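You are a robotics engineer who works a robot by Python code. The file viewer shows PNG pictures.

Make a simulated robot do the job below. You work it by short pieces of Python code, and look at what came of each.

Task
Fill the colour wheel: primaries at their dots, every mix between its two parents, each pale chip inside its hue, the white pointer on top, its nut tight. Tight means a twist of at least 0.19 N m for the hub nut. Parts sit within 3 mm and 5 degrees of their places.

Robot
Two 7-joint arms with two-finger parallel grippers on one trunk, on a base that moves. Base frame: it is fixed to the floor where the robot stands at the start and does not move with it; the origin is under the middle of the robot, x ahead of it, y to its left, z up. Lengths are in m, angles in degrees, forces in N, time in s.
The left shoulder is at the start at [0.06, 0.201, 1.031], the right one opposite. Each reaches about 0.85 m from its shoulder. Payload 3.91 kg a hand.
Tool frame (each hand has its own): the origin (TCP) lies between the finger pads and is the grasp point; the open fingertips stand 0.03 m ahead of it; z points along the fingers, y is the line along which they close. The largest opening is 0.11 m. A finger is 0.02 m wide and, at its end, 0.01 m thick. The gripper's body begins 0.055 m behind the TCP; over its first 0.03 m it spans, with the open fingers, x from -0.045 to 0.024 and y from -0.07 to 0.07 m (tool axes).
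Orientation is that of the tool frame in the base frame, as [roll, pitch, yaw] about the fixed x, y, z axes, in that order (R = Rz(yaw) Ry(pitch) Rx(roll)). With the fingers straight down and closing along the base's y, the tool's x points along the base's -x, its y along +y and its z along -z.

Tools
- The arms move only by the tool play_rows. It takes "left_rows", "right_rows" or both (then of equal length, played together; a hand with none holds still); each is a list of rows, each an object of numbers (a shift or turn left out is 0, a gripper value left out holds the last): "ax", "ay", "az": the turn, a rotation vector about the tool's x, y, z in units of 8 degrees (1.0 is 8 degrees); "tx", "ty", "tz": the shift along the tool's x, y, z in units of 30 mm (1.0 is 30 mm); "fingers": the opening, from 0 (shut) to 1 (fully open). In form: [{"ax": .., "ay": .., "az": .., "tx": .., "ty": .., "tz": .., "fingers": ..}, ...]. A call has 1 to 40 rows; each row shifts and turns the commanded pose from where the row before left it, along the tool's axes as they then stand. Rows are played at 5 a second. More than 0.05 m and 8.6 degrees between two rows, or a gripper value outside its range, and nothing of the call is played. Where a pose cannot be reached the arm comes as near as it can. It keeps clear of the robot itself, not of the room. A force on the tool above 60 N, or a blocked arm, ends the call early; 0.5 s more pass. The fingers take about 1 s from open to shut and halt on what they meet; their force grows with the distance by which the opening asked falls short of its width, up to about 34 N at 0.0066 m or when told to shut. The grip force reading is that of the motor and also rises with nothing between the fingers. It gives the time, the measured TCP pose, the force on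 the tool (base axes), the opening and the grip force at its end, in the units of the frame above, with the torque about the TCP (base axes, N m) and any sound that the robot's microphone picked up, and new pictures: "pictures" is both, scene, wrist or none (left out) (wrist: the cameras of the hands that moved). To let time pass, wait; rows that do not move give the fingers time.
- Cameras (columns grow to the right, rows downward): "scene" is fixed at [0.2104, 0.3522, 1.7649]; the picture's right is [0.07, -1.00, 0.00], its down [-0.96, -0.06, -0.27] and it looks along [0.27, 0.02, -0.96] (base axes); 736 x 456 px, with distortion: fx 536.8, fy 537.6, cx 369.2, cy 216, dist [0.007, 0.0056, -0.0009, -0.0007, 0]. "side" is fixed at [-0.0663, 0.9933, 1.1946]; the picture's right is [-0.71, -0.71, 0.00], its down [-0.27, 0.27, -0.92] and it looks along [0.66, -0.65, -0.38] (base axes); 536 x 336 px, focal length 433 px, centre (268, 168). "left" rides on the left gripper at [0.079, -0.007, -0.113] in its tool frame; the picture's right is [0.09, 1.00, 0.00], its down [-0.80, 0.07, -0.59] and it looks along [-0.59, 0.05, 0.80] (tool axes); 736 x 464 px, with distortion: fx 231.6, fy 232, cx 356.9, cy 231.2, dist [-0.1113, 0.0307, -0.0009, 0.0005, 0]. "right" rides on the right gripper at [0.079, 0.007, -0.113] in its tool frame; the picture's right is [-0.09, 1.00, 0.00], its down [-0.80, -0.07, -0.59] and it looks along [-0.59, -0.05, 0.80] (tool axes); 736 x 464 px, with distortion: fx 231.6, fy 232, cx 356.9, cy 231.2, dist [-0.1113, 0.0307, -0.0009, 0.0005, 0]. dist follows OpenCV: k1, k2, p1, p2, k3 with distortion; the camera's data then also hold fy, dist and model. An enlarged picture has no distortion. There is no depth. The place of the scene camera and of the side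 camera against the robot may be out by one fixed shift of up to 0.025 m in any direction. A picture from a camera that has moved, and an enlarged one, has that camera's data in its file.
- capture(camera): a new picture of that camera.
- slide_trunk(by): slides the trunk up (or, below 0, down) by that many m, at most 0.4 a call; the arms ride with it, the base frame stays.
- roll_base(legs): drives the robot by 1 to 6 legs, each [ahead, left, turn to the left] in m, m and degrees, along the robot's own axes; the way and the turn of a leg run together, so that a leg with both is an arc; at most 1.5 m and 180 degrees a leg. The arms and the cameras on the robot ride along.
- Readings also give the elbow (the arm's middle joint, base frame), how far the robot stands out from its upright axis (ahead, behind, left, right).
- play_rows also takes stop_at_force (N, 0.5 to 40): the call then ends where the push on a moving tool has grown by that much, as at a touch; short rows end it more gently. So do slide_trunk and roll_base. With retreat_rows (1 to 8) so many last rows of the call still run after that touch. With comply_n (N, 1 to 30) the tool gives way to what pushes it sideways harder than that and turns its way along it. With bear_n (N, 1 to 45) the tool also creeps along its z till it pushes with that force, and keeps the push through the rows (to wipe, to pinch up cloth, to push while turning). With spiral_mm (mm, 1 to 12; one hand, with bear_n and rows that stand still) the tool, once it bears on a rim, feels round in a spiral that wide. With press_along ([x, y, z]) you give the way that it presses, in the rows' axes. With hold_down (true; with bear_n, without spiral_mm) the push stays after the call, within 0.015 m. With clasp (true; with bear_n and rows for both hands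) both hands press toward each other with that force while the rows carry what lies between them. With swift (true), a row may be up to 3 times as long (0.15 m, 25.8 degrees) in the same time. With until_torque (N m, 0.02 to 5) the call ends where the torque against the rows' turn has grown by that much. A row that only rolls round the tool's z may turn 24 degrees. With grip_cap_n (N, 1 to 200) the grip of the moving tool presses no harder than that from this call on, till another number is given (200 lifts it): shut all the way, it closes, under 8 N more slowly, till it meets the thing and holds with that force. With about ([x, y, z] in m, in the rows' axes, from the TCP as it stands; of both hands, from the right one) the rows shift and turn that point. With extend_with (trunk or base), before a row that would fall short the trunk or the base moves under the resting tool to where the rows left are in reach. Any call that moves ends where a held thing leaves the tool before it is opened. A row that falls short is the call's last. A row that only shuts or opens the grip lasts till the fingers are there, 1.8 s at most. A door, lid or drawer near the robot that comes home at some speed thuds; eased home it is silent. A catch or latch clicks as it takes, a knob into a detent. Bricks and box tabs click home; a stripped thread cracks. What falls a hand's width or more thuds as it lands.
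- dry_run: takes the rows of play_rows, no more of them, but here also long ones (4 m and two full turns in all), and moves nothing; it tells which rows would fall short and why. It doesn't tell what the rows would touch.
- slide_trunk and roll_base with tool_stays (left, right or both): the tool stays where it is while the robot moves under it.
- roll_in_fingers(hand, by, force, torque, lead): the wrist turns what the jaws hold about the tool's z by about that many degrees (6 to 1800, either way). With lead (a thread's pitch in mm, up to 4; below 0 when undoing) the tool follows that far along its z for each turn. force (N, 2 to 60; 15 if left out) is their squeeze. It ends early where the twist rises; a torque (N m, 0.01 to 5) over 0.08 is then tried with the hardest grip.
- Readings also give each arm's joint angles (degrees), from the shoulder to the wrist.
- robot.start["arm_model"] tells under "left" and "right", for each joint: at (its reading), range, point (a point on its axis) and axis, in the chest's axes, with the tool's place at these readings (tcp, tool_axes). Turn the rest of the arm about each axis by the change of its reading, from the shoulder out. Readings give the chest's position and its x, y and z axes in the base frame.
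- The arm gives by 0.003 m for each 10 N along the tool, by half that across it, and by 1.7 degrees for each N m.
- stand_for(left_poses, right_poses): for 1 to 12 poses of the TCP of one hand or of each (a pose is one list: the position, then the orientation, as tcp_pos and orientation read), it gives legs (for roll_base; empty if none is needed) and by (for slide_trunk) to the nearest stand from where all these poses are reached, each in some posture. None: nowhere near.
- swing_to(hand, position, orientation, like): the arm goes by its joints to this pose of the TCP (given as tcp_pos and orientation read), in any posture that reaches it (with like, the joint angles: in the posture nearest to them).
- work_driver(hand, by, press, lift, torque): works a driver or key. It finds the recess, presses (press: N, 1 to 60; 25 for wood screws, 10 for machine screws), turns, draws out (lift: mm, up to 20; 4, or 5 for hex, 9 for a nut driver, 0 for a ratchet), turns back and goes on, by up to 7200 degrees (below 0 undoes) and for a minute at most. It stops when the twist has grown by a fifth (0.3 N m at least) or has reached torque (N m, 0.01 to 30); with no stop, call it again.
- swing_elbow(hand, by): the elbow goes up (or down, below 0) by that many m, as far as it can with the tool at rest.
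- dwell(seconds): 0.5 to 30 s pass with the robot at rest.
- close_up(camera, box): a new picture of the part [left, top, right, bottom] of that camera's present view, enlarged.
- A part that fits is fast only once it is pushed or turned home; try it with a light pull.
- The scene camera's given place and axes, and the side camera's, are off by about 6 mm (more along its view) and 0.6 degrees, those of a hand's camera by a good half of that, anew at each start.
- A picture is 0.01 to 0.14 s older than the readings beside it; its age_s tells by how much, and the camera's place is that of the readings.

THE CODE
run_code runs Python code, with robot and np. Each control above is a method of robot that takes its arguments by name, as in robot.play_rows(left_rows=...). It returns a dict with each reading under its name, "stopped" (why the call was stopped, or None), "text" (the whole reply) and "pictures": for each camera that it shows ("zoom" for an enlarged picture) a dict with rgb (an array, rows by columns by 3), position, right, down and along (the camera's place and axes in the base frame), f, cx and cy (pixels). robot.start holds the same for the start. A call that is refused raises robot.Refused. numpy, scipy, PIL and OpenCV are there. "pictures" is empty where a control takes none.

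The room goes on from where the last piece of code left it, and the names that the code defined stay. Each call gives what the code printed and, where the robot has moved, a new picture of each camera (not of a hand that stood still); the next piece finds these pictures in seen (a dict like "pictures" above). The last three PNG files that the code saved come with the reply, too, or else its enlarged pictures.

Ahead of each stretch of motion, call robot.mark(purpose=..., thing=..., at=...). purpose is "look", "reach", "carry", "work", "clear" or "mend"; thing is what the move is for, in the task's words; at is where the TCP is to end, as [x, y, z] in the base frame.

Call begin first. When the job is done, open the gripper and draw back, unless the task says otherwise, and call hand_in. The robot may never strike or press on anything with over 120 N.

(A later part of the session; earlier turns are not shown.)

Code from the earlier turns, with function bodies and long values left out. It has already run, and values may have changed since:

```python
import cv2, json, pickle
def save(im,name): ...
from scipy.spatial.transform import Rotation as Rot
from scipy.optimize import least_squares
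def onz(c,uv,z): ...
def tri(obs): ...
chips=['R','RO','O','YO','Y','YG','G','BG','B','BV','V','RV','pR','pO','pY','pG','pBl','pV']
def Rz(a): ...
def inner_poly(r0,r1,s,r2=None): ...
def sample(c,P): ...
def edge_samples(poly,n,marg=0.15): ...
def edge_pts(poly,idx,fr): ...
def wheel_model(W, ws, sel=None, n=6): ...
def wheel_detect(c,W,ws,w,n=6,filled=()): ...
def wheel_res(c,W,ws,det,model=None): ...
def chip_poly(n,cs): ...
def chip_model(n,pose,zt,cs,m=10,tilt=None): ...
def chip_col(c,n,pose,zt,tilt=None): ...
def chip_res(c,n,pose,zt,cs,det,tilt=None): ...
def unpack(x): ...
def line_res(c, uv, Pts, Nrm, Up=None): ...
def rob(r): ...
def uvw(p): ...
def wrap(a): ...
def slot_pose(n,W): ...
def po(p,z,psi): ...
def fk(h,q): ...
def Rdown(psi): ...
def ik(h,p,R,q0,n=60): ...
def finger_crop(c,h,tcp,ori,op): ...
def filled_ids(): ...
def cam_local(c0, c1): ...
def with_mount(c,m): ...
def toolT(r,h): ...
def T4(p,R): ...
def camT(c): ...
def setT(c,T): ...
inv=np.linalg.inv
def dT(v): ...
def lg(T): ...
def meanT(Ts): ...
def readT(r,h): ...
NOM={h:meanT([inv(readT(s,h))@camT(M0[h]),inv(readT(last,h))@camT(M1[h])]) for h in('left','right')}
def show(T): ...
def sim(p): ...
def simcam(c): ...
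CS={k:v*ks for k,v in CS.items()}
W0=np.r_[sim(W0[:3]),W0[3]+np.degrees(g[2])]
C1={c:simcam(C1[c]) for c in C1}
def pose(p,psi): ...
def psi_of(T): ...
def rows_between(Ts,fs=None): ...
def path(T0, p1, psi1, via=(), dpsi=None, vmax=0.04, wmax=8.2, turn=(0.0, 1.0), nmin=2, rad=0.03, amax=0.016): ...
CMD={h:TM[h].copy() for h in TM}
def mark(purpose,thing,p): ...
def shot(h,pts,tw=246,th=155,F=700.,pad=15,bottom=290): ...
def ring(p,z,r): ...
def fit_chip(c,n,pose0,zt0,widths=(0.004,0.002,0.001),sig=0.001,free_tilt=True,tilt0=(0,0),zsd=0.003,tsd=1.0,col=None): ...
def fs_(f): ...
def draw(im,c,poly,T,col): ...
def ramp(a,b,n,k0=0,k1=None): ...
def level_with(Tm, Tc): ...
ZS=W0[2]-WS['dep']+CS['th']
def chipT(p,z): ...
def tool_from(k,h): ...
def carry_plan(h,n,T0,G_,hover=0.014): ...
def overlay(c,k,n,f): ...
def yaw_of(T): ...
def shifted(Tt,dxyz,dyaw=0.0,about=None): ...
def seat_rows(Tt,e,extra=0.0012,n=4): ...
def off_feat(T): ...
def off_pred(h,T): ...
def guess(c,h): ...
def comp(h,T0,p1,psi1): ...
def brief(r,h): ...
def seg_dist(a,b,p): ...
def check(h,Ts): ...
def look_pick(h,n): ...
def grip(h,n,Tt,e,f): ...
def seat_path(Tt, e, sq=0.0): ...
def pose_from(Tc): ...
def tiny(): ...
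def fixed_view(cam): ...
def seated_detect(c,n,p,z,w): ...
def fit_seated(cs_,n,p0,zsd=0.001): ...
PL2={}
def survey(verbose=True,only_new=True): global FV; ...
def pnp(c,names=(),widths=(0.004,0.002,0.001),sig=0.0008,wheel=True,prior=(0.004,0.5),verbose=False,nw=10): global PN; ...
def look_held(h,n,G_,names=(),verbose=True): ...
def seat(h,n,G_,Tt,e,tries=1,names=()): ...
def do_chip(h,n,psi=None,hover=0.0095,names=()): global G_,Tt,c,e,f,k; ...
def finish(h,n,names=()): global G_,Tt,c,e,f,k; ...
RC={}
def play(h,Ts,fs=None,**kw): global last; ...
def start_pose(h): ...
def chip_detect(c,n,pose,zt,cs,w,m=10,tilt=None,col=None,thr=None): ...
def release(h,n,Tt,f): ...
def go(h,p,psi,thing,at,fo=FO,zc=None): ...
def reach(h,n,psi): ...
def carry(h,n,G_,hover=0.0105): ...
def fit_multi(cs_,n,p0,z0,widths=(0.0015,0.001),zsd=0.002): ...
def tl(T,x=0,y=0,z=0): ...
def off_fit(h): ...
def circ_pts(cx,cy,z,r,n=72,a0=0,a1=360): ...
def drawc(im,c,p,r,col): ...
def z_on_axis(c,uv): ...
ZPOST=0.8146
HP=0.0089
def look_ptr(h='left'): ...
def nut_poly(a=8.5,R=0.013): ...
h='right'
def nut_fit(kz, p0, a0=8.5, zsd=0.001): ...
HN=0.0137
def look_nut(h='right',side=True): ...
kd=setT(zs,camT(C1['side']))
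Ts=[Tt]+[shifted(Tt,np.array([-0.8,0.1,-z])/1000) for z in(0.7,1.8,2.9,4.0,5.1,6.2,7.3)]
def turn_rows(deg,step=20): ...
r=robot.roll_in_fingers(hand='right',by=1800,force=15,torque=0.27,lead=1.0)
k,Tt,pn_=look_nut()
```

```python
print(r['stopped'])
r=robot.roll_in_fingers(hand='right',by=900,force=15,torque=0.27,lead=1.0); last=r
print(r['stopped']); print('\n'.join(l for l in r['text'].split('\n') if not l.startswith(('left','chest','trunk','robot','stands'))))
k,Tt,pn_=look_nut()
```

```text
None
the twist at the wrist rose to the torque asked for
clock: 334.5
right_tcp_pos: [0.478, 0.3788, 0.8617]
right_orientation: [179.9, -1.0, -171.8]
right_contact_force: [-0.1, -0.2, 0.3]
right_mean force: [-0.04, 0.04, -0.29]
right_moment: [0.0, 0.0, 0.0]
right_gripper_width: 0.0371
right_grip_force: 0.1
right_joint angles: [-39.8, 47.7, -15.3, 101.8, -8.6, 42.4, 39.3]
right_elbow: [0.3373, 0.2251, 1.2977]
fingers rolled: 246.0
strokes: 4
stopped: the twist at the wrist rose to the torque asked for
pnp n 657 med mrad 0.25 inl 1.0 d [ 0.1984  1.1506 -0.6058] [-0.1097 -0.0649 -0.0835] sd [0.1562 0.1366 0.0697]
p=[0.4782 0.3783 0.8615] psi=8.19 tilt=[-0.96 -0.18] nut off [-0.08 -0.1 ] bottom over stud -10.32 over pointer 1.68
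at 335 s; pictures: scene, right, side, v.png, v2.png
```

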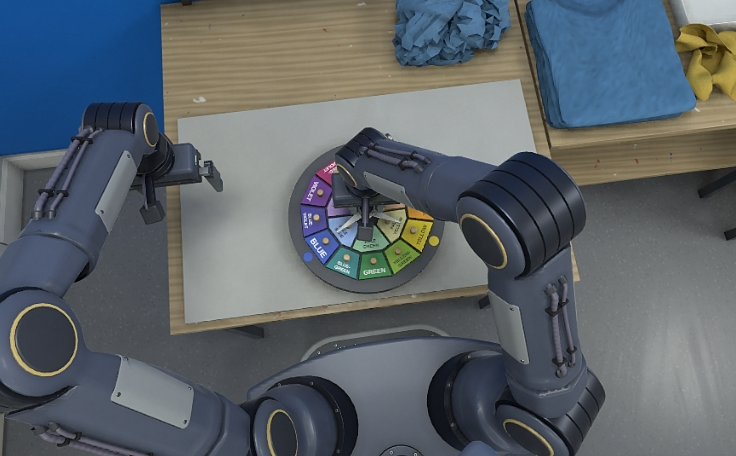

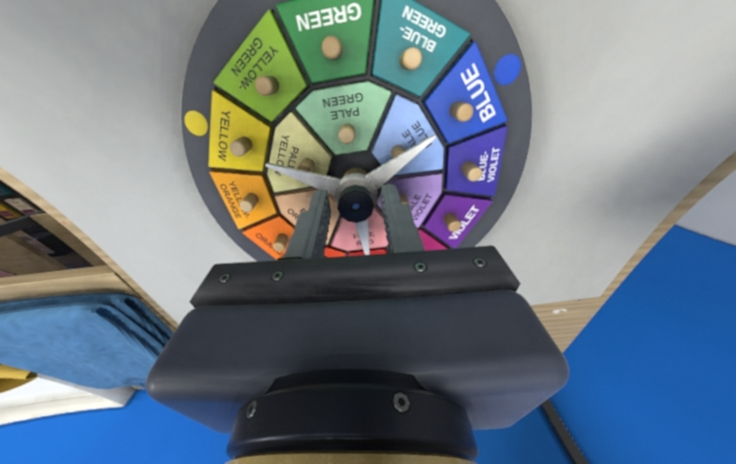

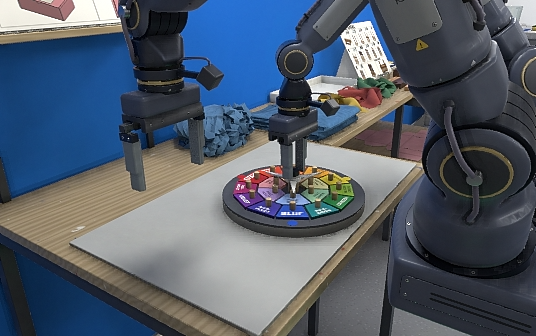

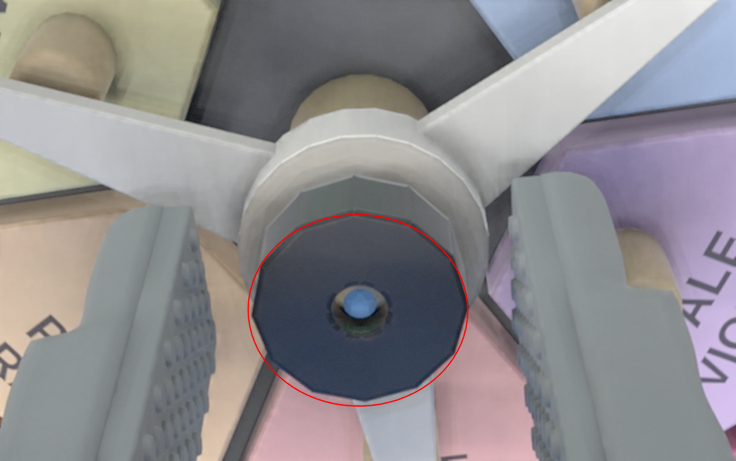

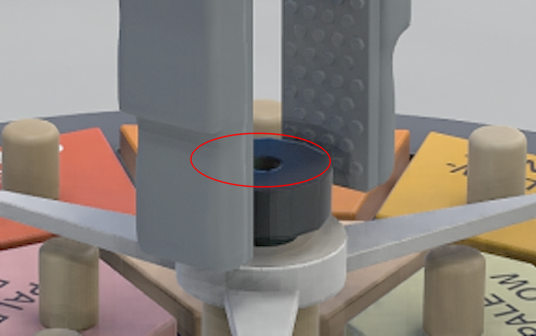

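```python
z=robot.close_up(camera='right',box=[296,156,418,233])['pictures']['zoom']; kz=setT(z,camT(k))
zs=robot.close_up(camera='side',box=[278,165,310,185])['pictures']['zoom']; kd2=setT(zs,camT(C1['side']))
p,res_=tri([(kz,(360,311)),(kd,(265.5,164))]); print(p,np.array(res_)*1000,(p[:2]-W0[:2])*1000,'bottom over pointer',(p[2]-HN-ZPOST-HP)*1000)
im=cv2.resize((255*(zs['rgb']/255.)**0.5).astype(np.uint8),None,fx=2,fy=2,interpolation=cv2.INTER_CUBIC); k2=dict(kd2); k2.update(f=kd2['f']*2,cx=kd2['cx']*2+0.5,cy=kd2['cy']*2+0.5)
save(im,'v2.png'); im=im.copy()
drawc(im,k2,[W0[0],W0[1],ZPOST+HP],0.0065,(255,255,0)); drawc(im,k2,[W0[0],W0[1],ZPOST+HP],0.016,(0,255,0)); drawc(im,k2,[W0[0],W0[1],ZPOST+HP+HN],0.0128,(255,0,0)); save(im,'v.png')
```

```text
[0.4798 0.3783 0.8385] [0.5454 0.5454] [-0.867  -0.0573] bottom over pointer 1.252365539314423
at 335 s; pictures: v2.png, v.png
```

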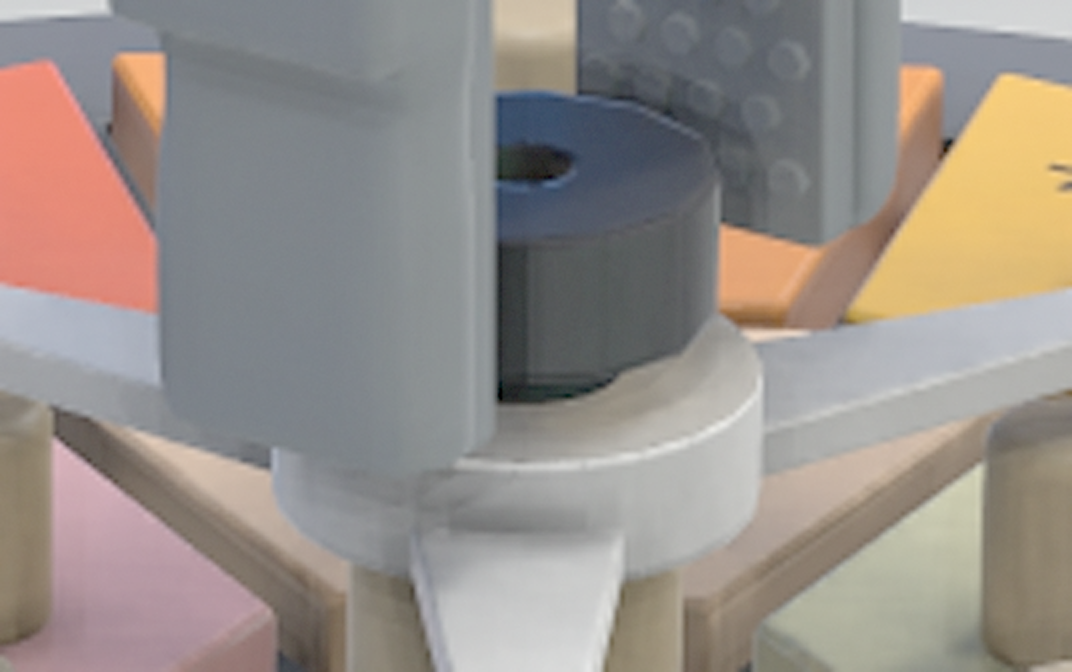

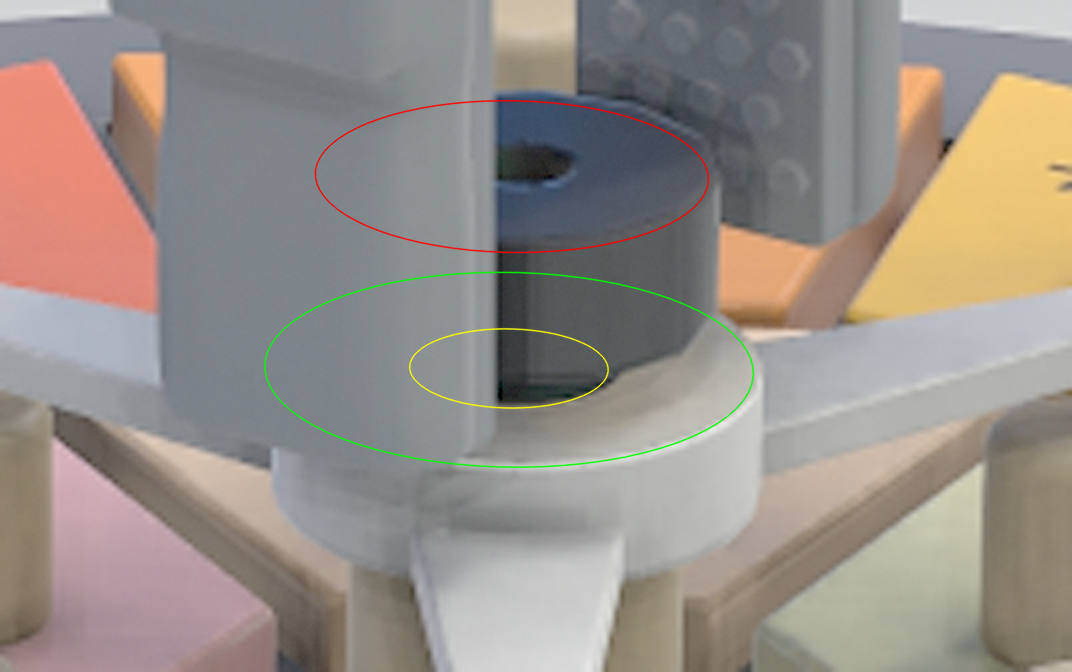

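```python
def wheel_shift():
    FV={cam:fixed_view(cam) for cam in('scene','side')}
    d=np.zeros(3)
    def moved(c,d):  # camera as seen from the wheel's own frame
        Tw=T4([W0[0]+d[0],W0[1]+d[1],0],Rz(np.degrees(d[2])))@T4([-W0[0],-W0[1],0],np.eye(3)); return setT(c,inv(Tw)@camT(c))
    for w in(0.002,0.001):
        dets=[(c,m,seated_detect(moved(c,d),m,PL2[m],ZS,w)) for c in FV.values() for m in PL2]; dets=[x for x in dets if x[2] is not None]
        g=lambda d:np.concatenate([chip_res(moved(c,d),m,PL2[m],ZS,CS,dt) for c,m,dt in dets])
        d=least_squares(lambda d:rob(g(d)/(0.0003*w/0.001)),d,x_scale=0.001).x
    print('wheel shift mm',(d[:2]*1000).round(2),'turn',round(np.degrees(d[2]),2),len(g(d)),round(np.median(np.abs(g(d)))*1000,3))
    return d,{k_:moved(c,d) for k_,c in FV.items()},moved
dW,FVm,moved=wheel_shift()
x=nut_fit(kz,[W0[0],W0[1],0.8381],a0=psi_of(Tt)-30,zsd=0.0003); print((x[:2]-W0[:2])*1000,x[2],'corner angle',np.degrees(x[3])%30,'psi',psi_of(Tt))
print('nut in tool',Tt[:3,:3].T@(x[:3]-Tt[:3,3])*1000)
p,res_=tri([(kz,(360,311)),(moved(kd,dW),(265.5,164))]); print(p,np.array(res_)*1000,(p[:2]-W0[:2])*1000)
tiny()
```

```text
wheel shift mm [-0.18 -0.59] turn -0.03 1046 0.061
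nut fit n 30 med 0.06
[-0.1798  0.0946] 0.8380917895742981 corner angle 5.984753140482038 psi 8.18954407887359
nut in tool [-2.6852 -0.1    23.3228]
[0.4802 0.3784 0.8381] [0.3441 0.3441] [-0.4758  0.0393]
at 335 s; pictures: v.png
```

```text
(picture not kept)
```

```python
h='right'
RC[h]=Rot.from_matrix([toolT(last,h)[1],(camT(robot.capture(camera=h)['pictures'][h])@inv(NOM[h]))[:3,:3]]).mean().as_matrix()
CMD[h]=Tt.copy(); T0=start_pose(h); print(show(T0))
pg=np.array([W0[0]-0.0001,W0[1]+0.0001,0.8381])-Rdown(21.0)@np.array([-0.0021,-0.0003,0.0228])
Ts=path(T0,pg,21.0,nmin=3)
mark('work','hub nut',pg)
r=play(h,Ts+[Ts[-1]],[0.034/0.11]*(len(Ts)-1)+[0.0],pictures='none')
r=robot.dwell(seconds=0.5); last=r; print(r['right_mean force'],r['right_moment'],r['right_orientation'],r['right_gripper_width'])
z0=robot.close_up(camera='right',box=[296,156,418,233])['pictures']['zoom']; save(255*(z0['rgb']/255.)**0.55,'v.png')
```

```text
p=[0.4782 0.3783 0.8615] psi=8.19 tilt=[-1.02 -0.06]
  t=336.2 stop=None F=[0.0, 1.1, 0.6] w=0.0242 g=33.4 q=[-38, 47, -13, 102, -13, 41, 30]
[-0.12, 2.36, -0.04] [-0.05, -0.1, 0.01] [179.9, 0.2, -158.8] 0.0238
at 337 s; pictures: scene, right, side, v.png
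```

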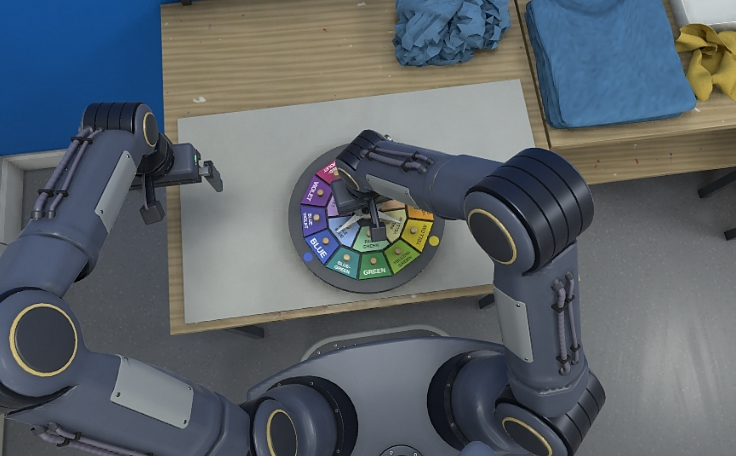

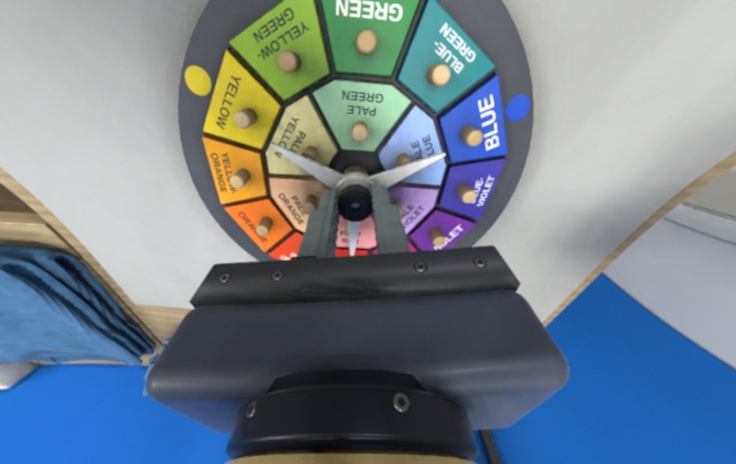

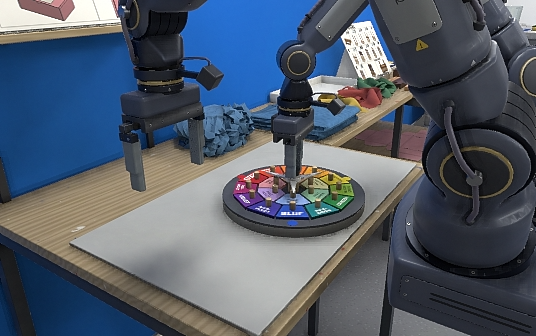

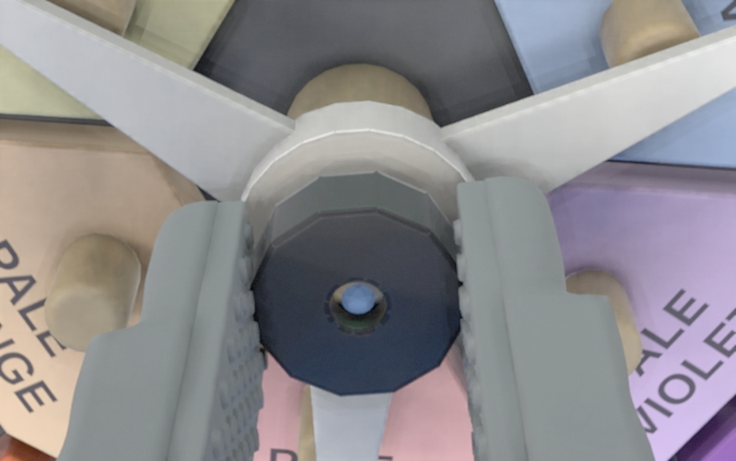

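```python
def nut_angle():
    c=shot('right',ring(W0,W0[2],0.15)); k,cov=pnp(guess(c,'right'),prior=(0.003,0.25)); Tt=tool_from(k,'right')
    z=robot.close_up(camera='right',box=[296,156,418,233])['pictures']['zoom']; kz=setT(z,camT(k))
    x=nut_fit(kz,[W0[0],W0[1],0.8381],a0=psi_of(Tt)-15,zsd=0.0003); print('psi',round(psi_of(Tt),2),'nut corner',round(np.degrees(x[3]),2),'top',round(x[2],5)); return Tt,z
Tt,_=nut_angle()
r=robot.play_rows(right_rows=turn_rows(24,1.0),until_torque=0.25,pictures='none'); last=r
print(r['stopped'],r['clock'],r['right_moment'],r['right_contact_force'],r['right_orientation'])
Tt,z=nut_angle(); save(255*(z['rgb']/255.)**0.55,'v.png')
```

```text
nut fit n 34 med 0.1
psi 21.09 nut corner 5.61 top 0.83806
stopped in row 10 (right hand): the torque grew by the amount asked; the commanded pose is now the measured one 339.9 [-0.03, -0.04, -0.06] [0.5, 0.9, 0.3] [180.0, 0.1, -167.5]
nut fit n 35 med 0.41
psi 12.61 nut corner 2.48 top 0.83806
at 340 s; pictures: scene, right, side, v.png
```

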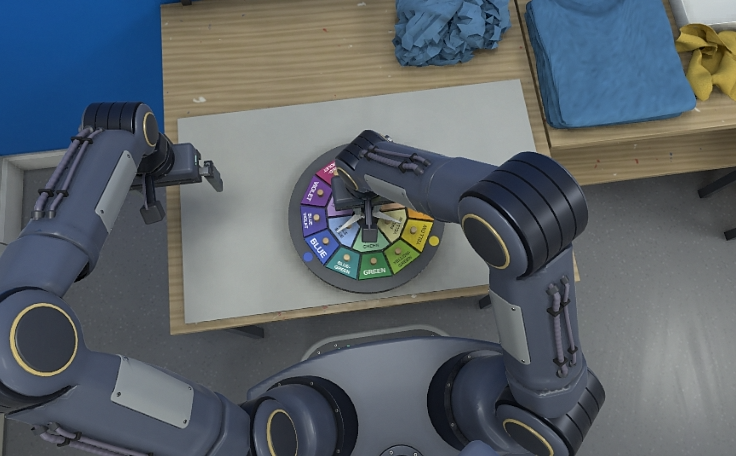

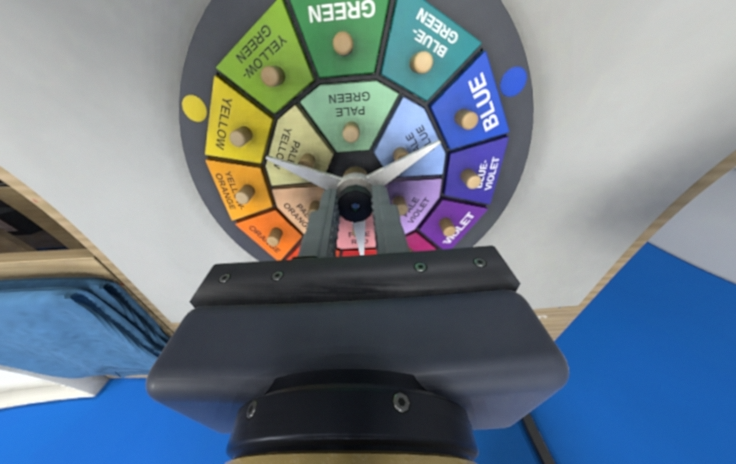

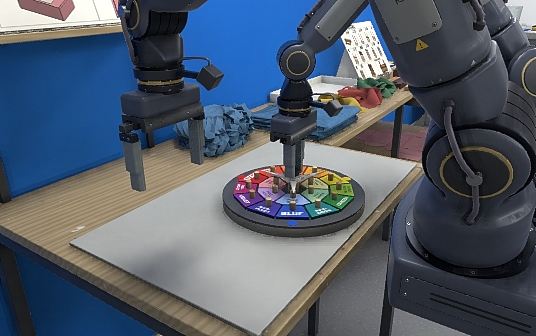

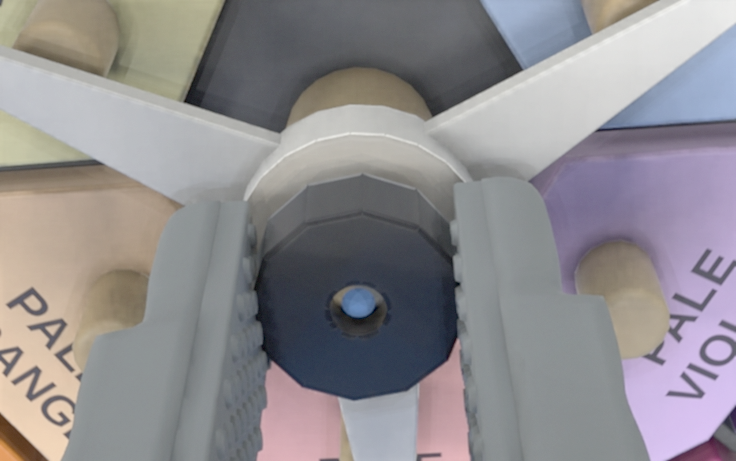

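```python
h='right'; RC[h]=toolT(last,h)[1]; CMD[h]=Tt.copy(); T0=start_pose(h); pe=np.array([0.56,0.10,0.97])
Ts=[T0]+path(T0,pe,psi_of(T0),via=[[*T0[:2,3],0.94]],rad=0.035)
check(h,Ts); mark('clear','hub nut',pe)
r=play(h,Ts,[0.040/0.11]*4+ramp(0.37,1.0,len(Ts)-5),pictures='none')
dW,FVm,moved=wheel_shift()
for m in chips:
    p,nn,med,sd=fit_seated(list(FVm.values()),m,PL2[m]); sp=slot_pose(m,W0)
    print(m,((p[:2]-sp[:2])*1000).round(1),'yaw',round(wrap(p[2]-sp[2]),1),'z',round((p[3]-ZS)*1000,2),nn,round(med,2))
save(FVm['scene']['rgb'],'v.png')
zs=robot.close_up(camera='side',box=[215,150,370,247])['pictures']['zoom']; save(zs['rgb'],'v2.png')
zs=robot.close_up(camera='side',box=[272,163,316,191])['pictures']['zoom']; save(255*(zs['rgb']/255.)**0.7,'v3.png')
```

```text
t=343.9 stop=None F=[-0.5, -0.3, -0.6] w=0.1096 g=0.1 q=[-13, 20, -23, 101, -14, 58, -2]
wheel shift mm [-0.18 -0.65] turn -0.02 1481 0.048
R [-0.6 -0.3] yaw 0.1 z 0.13 65 0.03
RO [0.3 0.6] yaw -0.2 z 0.04 98 0.05
O [0.1 0.3] yaw 0.0 z 0.13 75 0.03
YO [ 0.4 -0.3] yaw 0.2 z 0.03 98 0.06
Y [0.4 0.5] yaw 0.0 z 0.08 76 0.03
YG [-0.3 -0.3] yaw 0.0 z -0.02 86 0.02
G [-0.4 -0.4] yaw 0.0 z 0.0 99 0.09
BG [-0.5  0. ] yaw 0.0 z 0.09 75 0.02
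B [0.4 0.2] yaw -0.0 z -0.07 98 0.04
BV [-0.5 -0.3] yaw 0.0 z 0.17 87 0.02
V [0.1 0.5] yaw 0.1 z 0.04 88 0.02
RV [0.  0.2] yaw -0.2 z -0.01 95 0.02
pR [ 0.2 -0.3] yaw -0.2 z -0.01 59 0.02
pO [-0.  -0.4] yaw -0.0 z -0.01 57 0.02
pY [-0.2  0.4] yaw 0.6 z -0.07 66 0.04
pG [0.3 0.1] yaw -0.1 z 0.11 86 0.04
pBl [ 0.3 -0.1] yaw 0.2 z 0.16 83 0.03
pV [ 0.3 -0.1] yaw -0.2 z 0.09 92 0.04
at 344 s; pictures: scene, right, side, v.png, v2.png, v3.png
```

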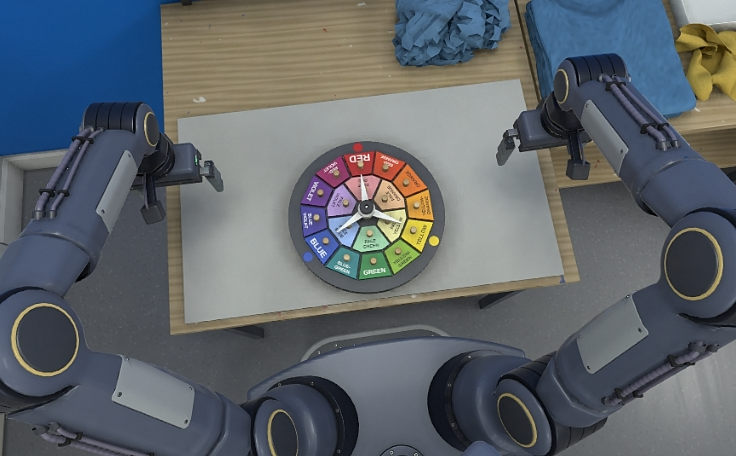

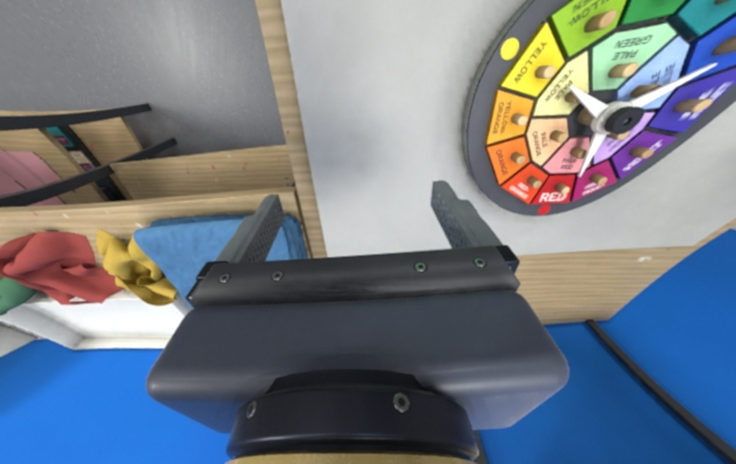

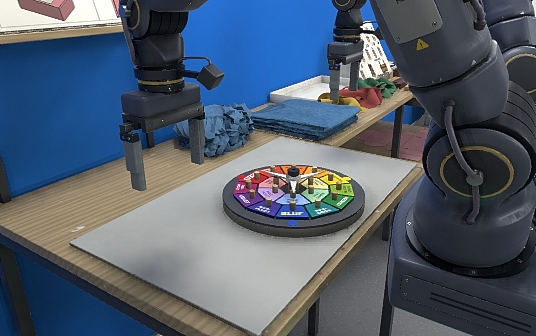

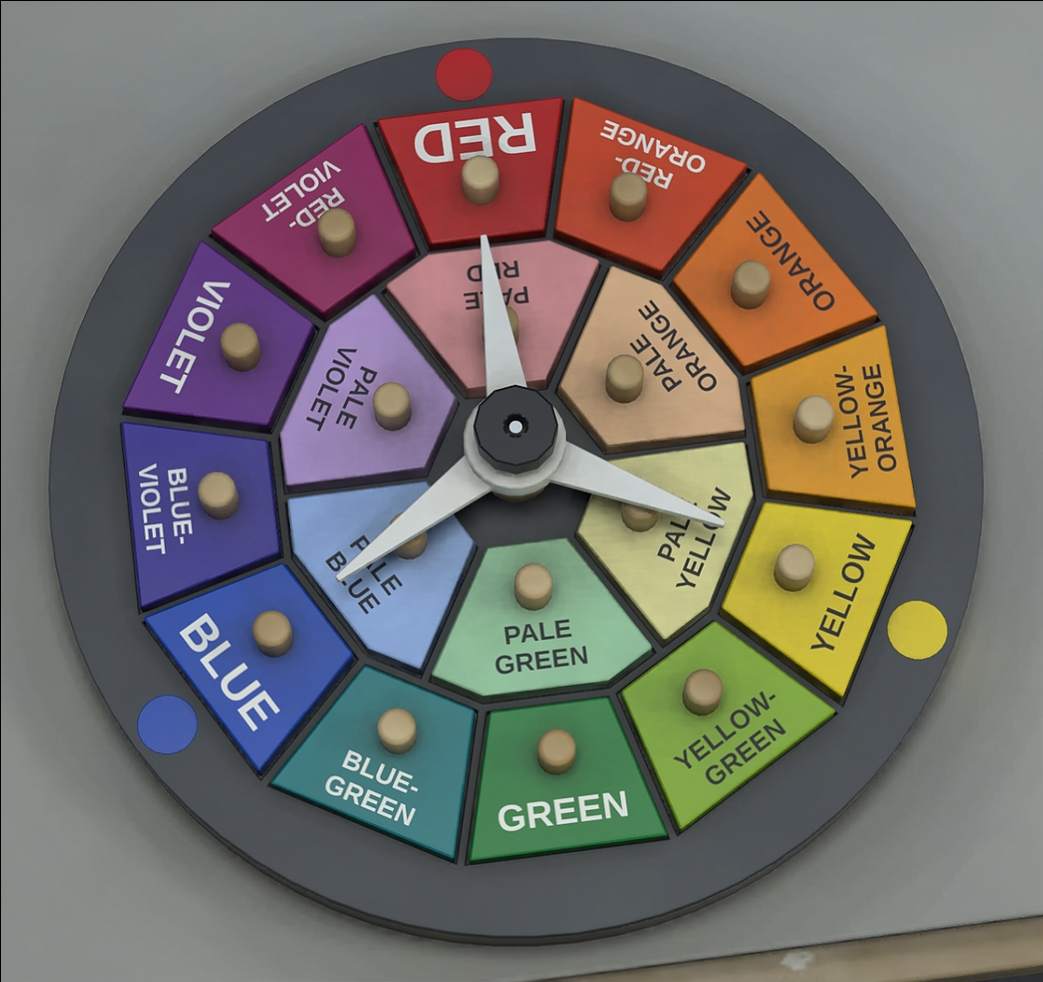

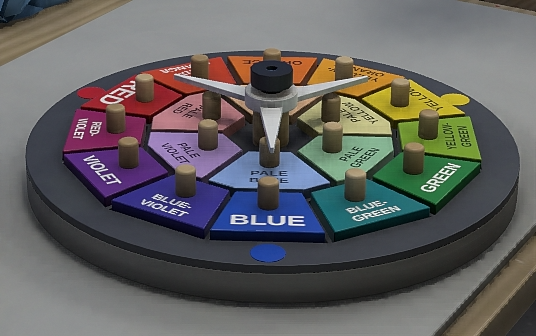

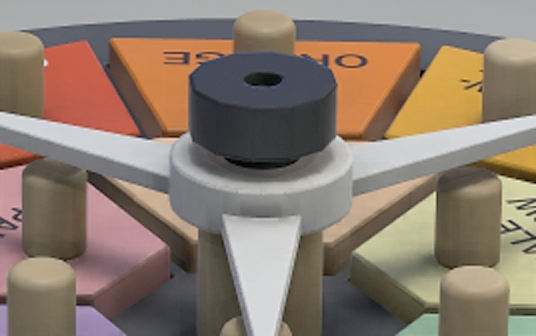

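```python
q=onz(FVm['scene'],[(484,236),(723,524),(338,580)],0.8186)[:,:2]
print('centre off mm',((q.mean(0)-W0[:2])*1000).round(1),'aim off deg',[round(float((np.degrees(np.arctan2(*(p-q.mean(0))[::-1]))-W0[3]+60)%120-60),1) for p in q]); tiny()
```

```text
centre off mm [-0.8  0.1] aim off deg [0.8, 1.0, 1.3]
at 344 s; pictures: v.png
```

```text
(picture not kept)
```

Request:
hand_in()

```text
Handed in.
```

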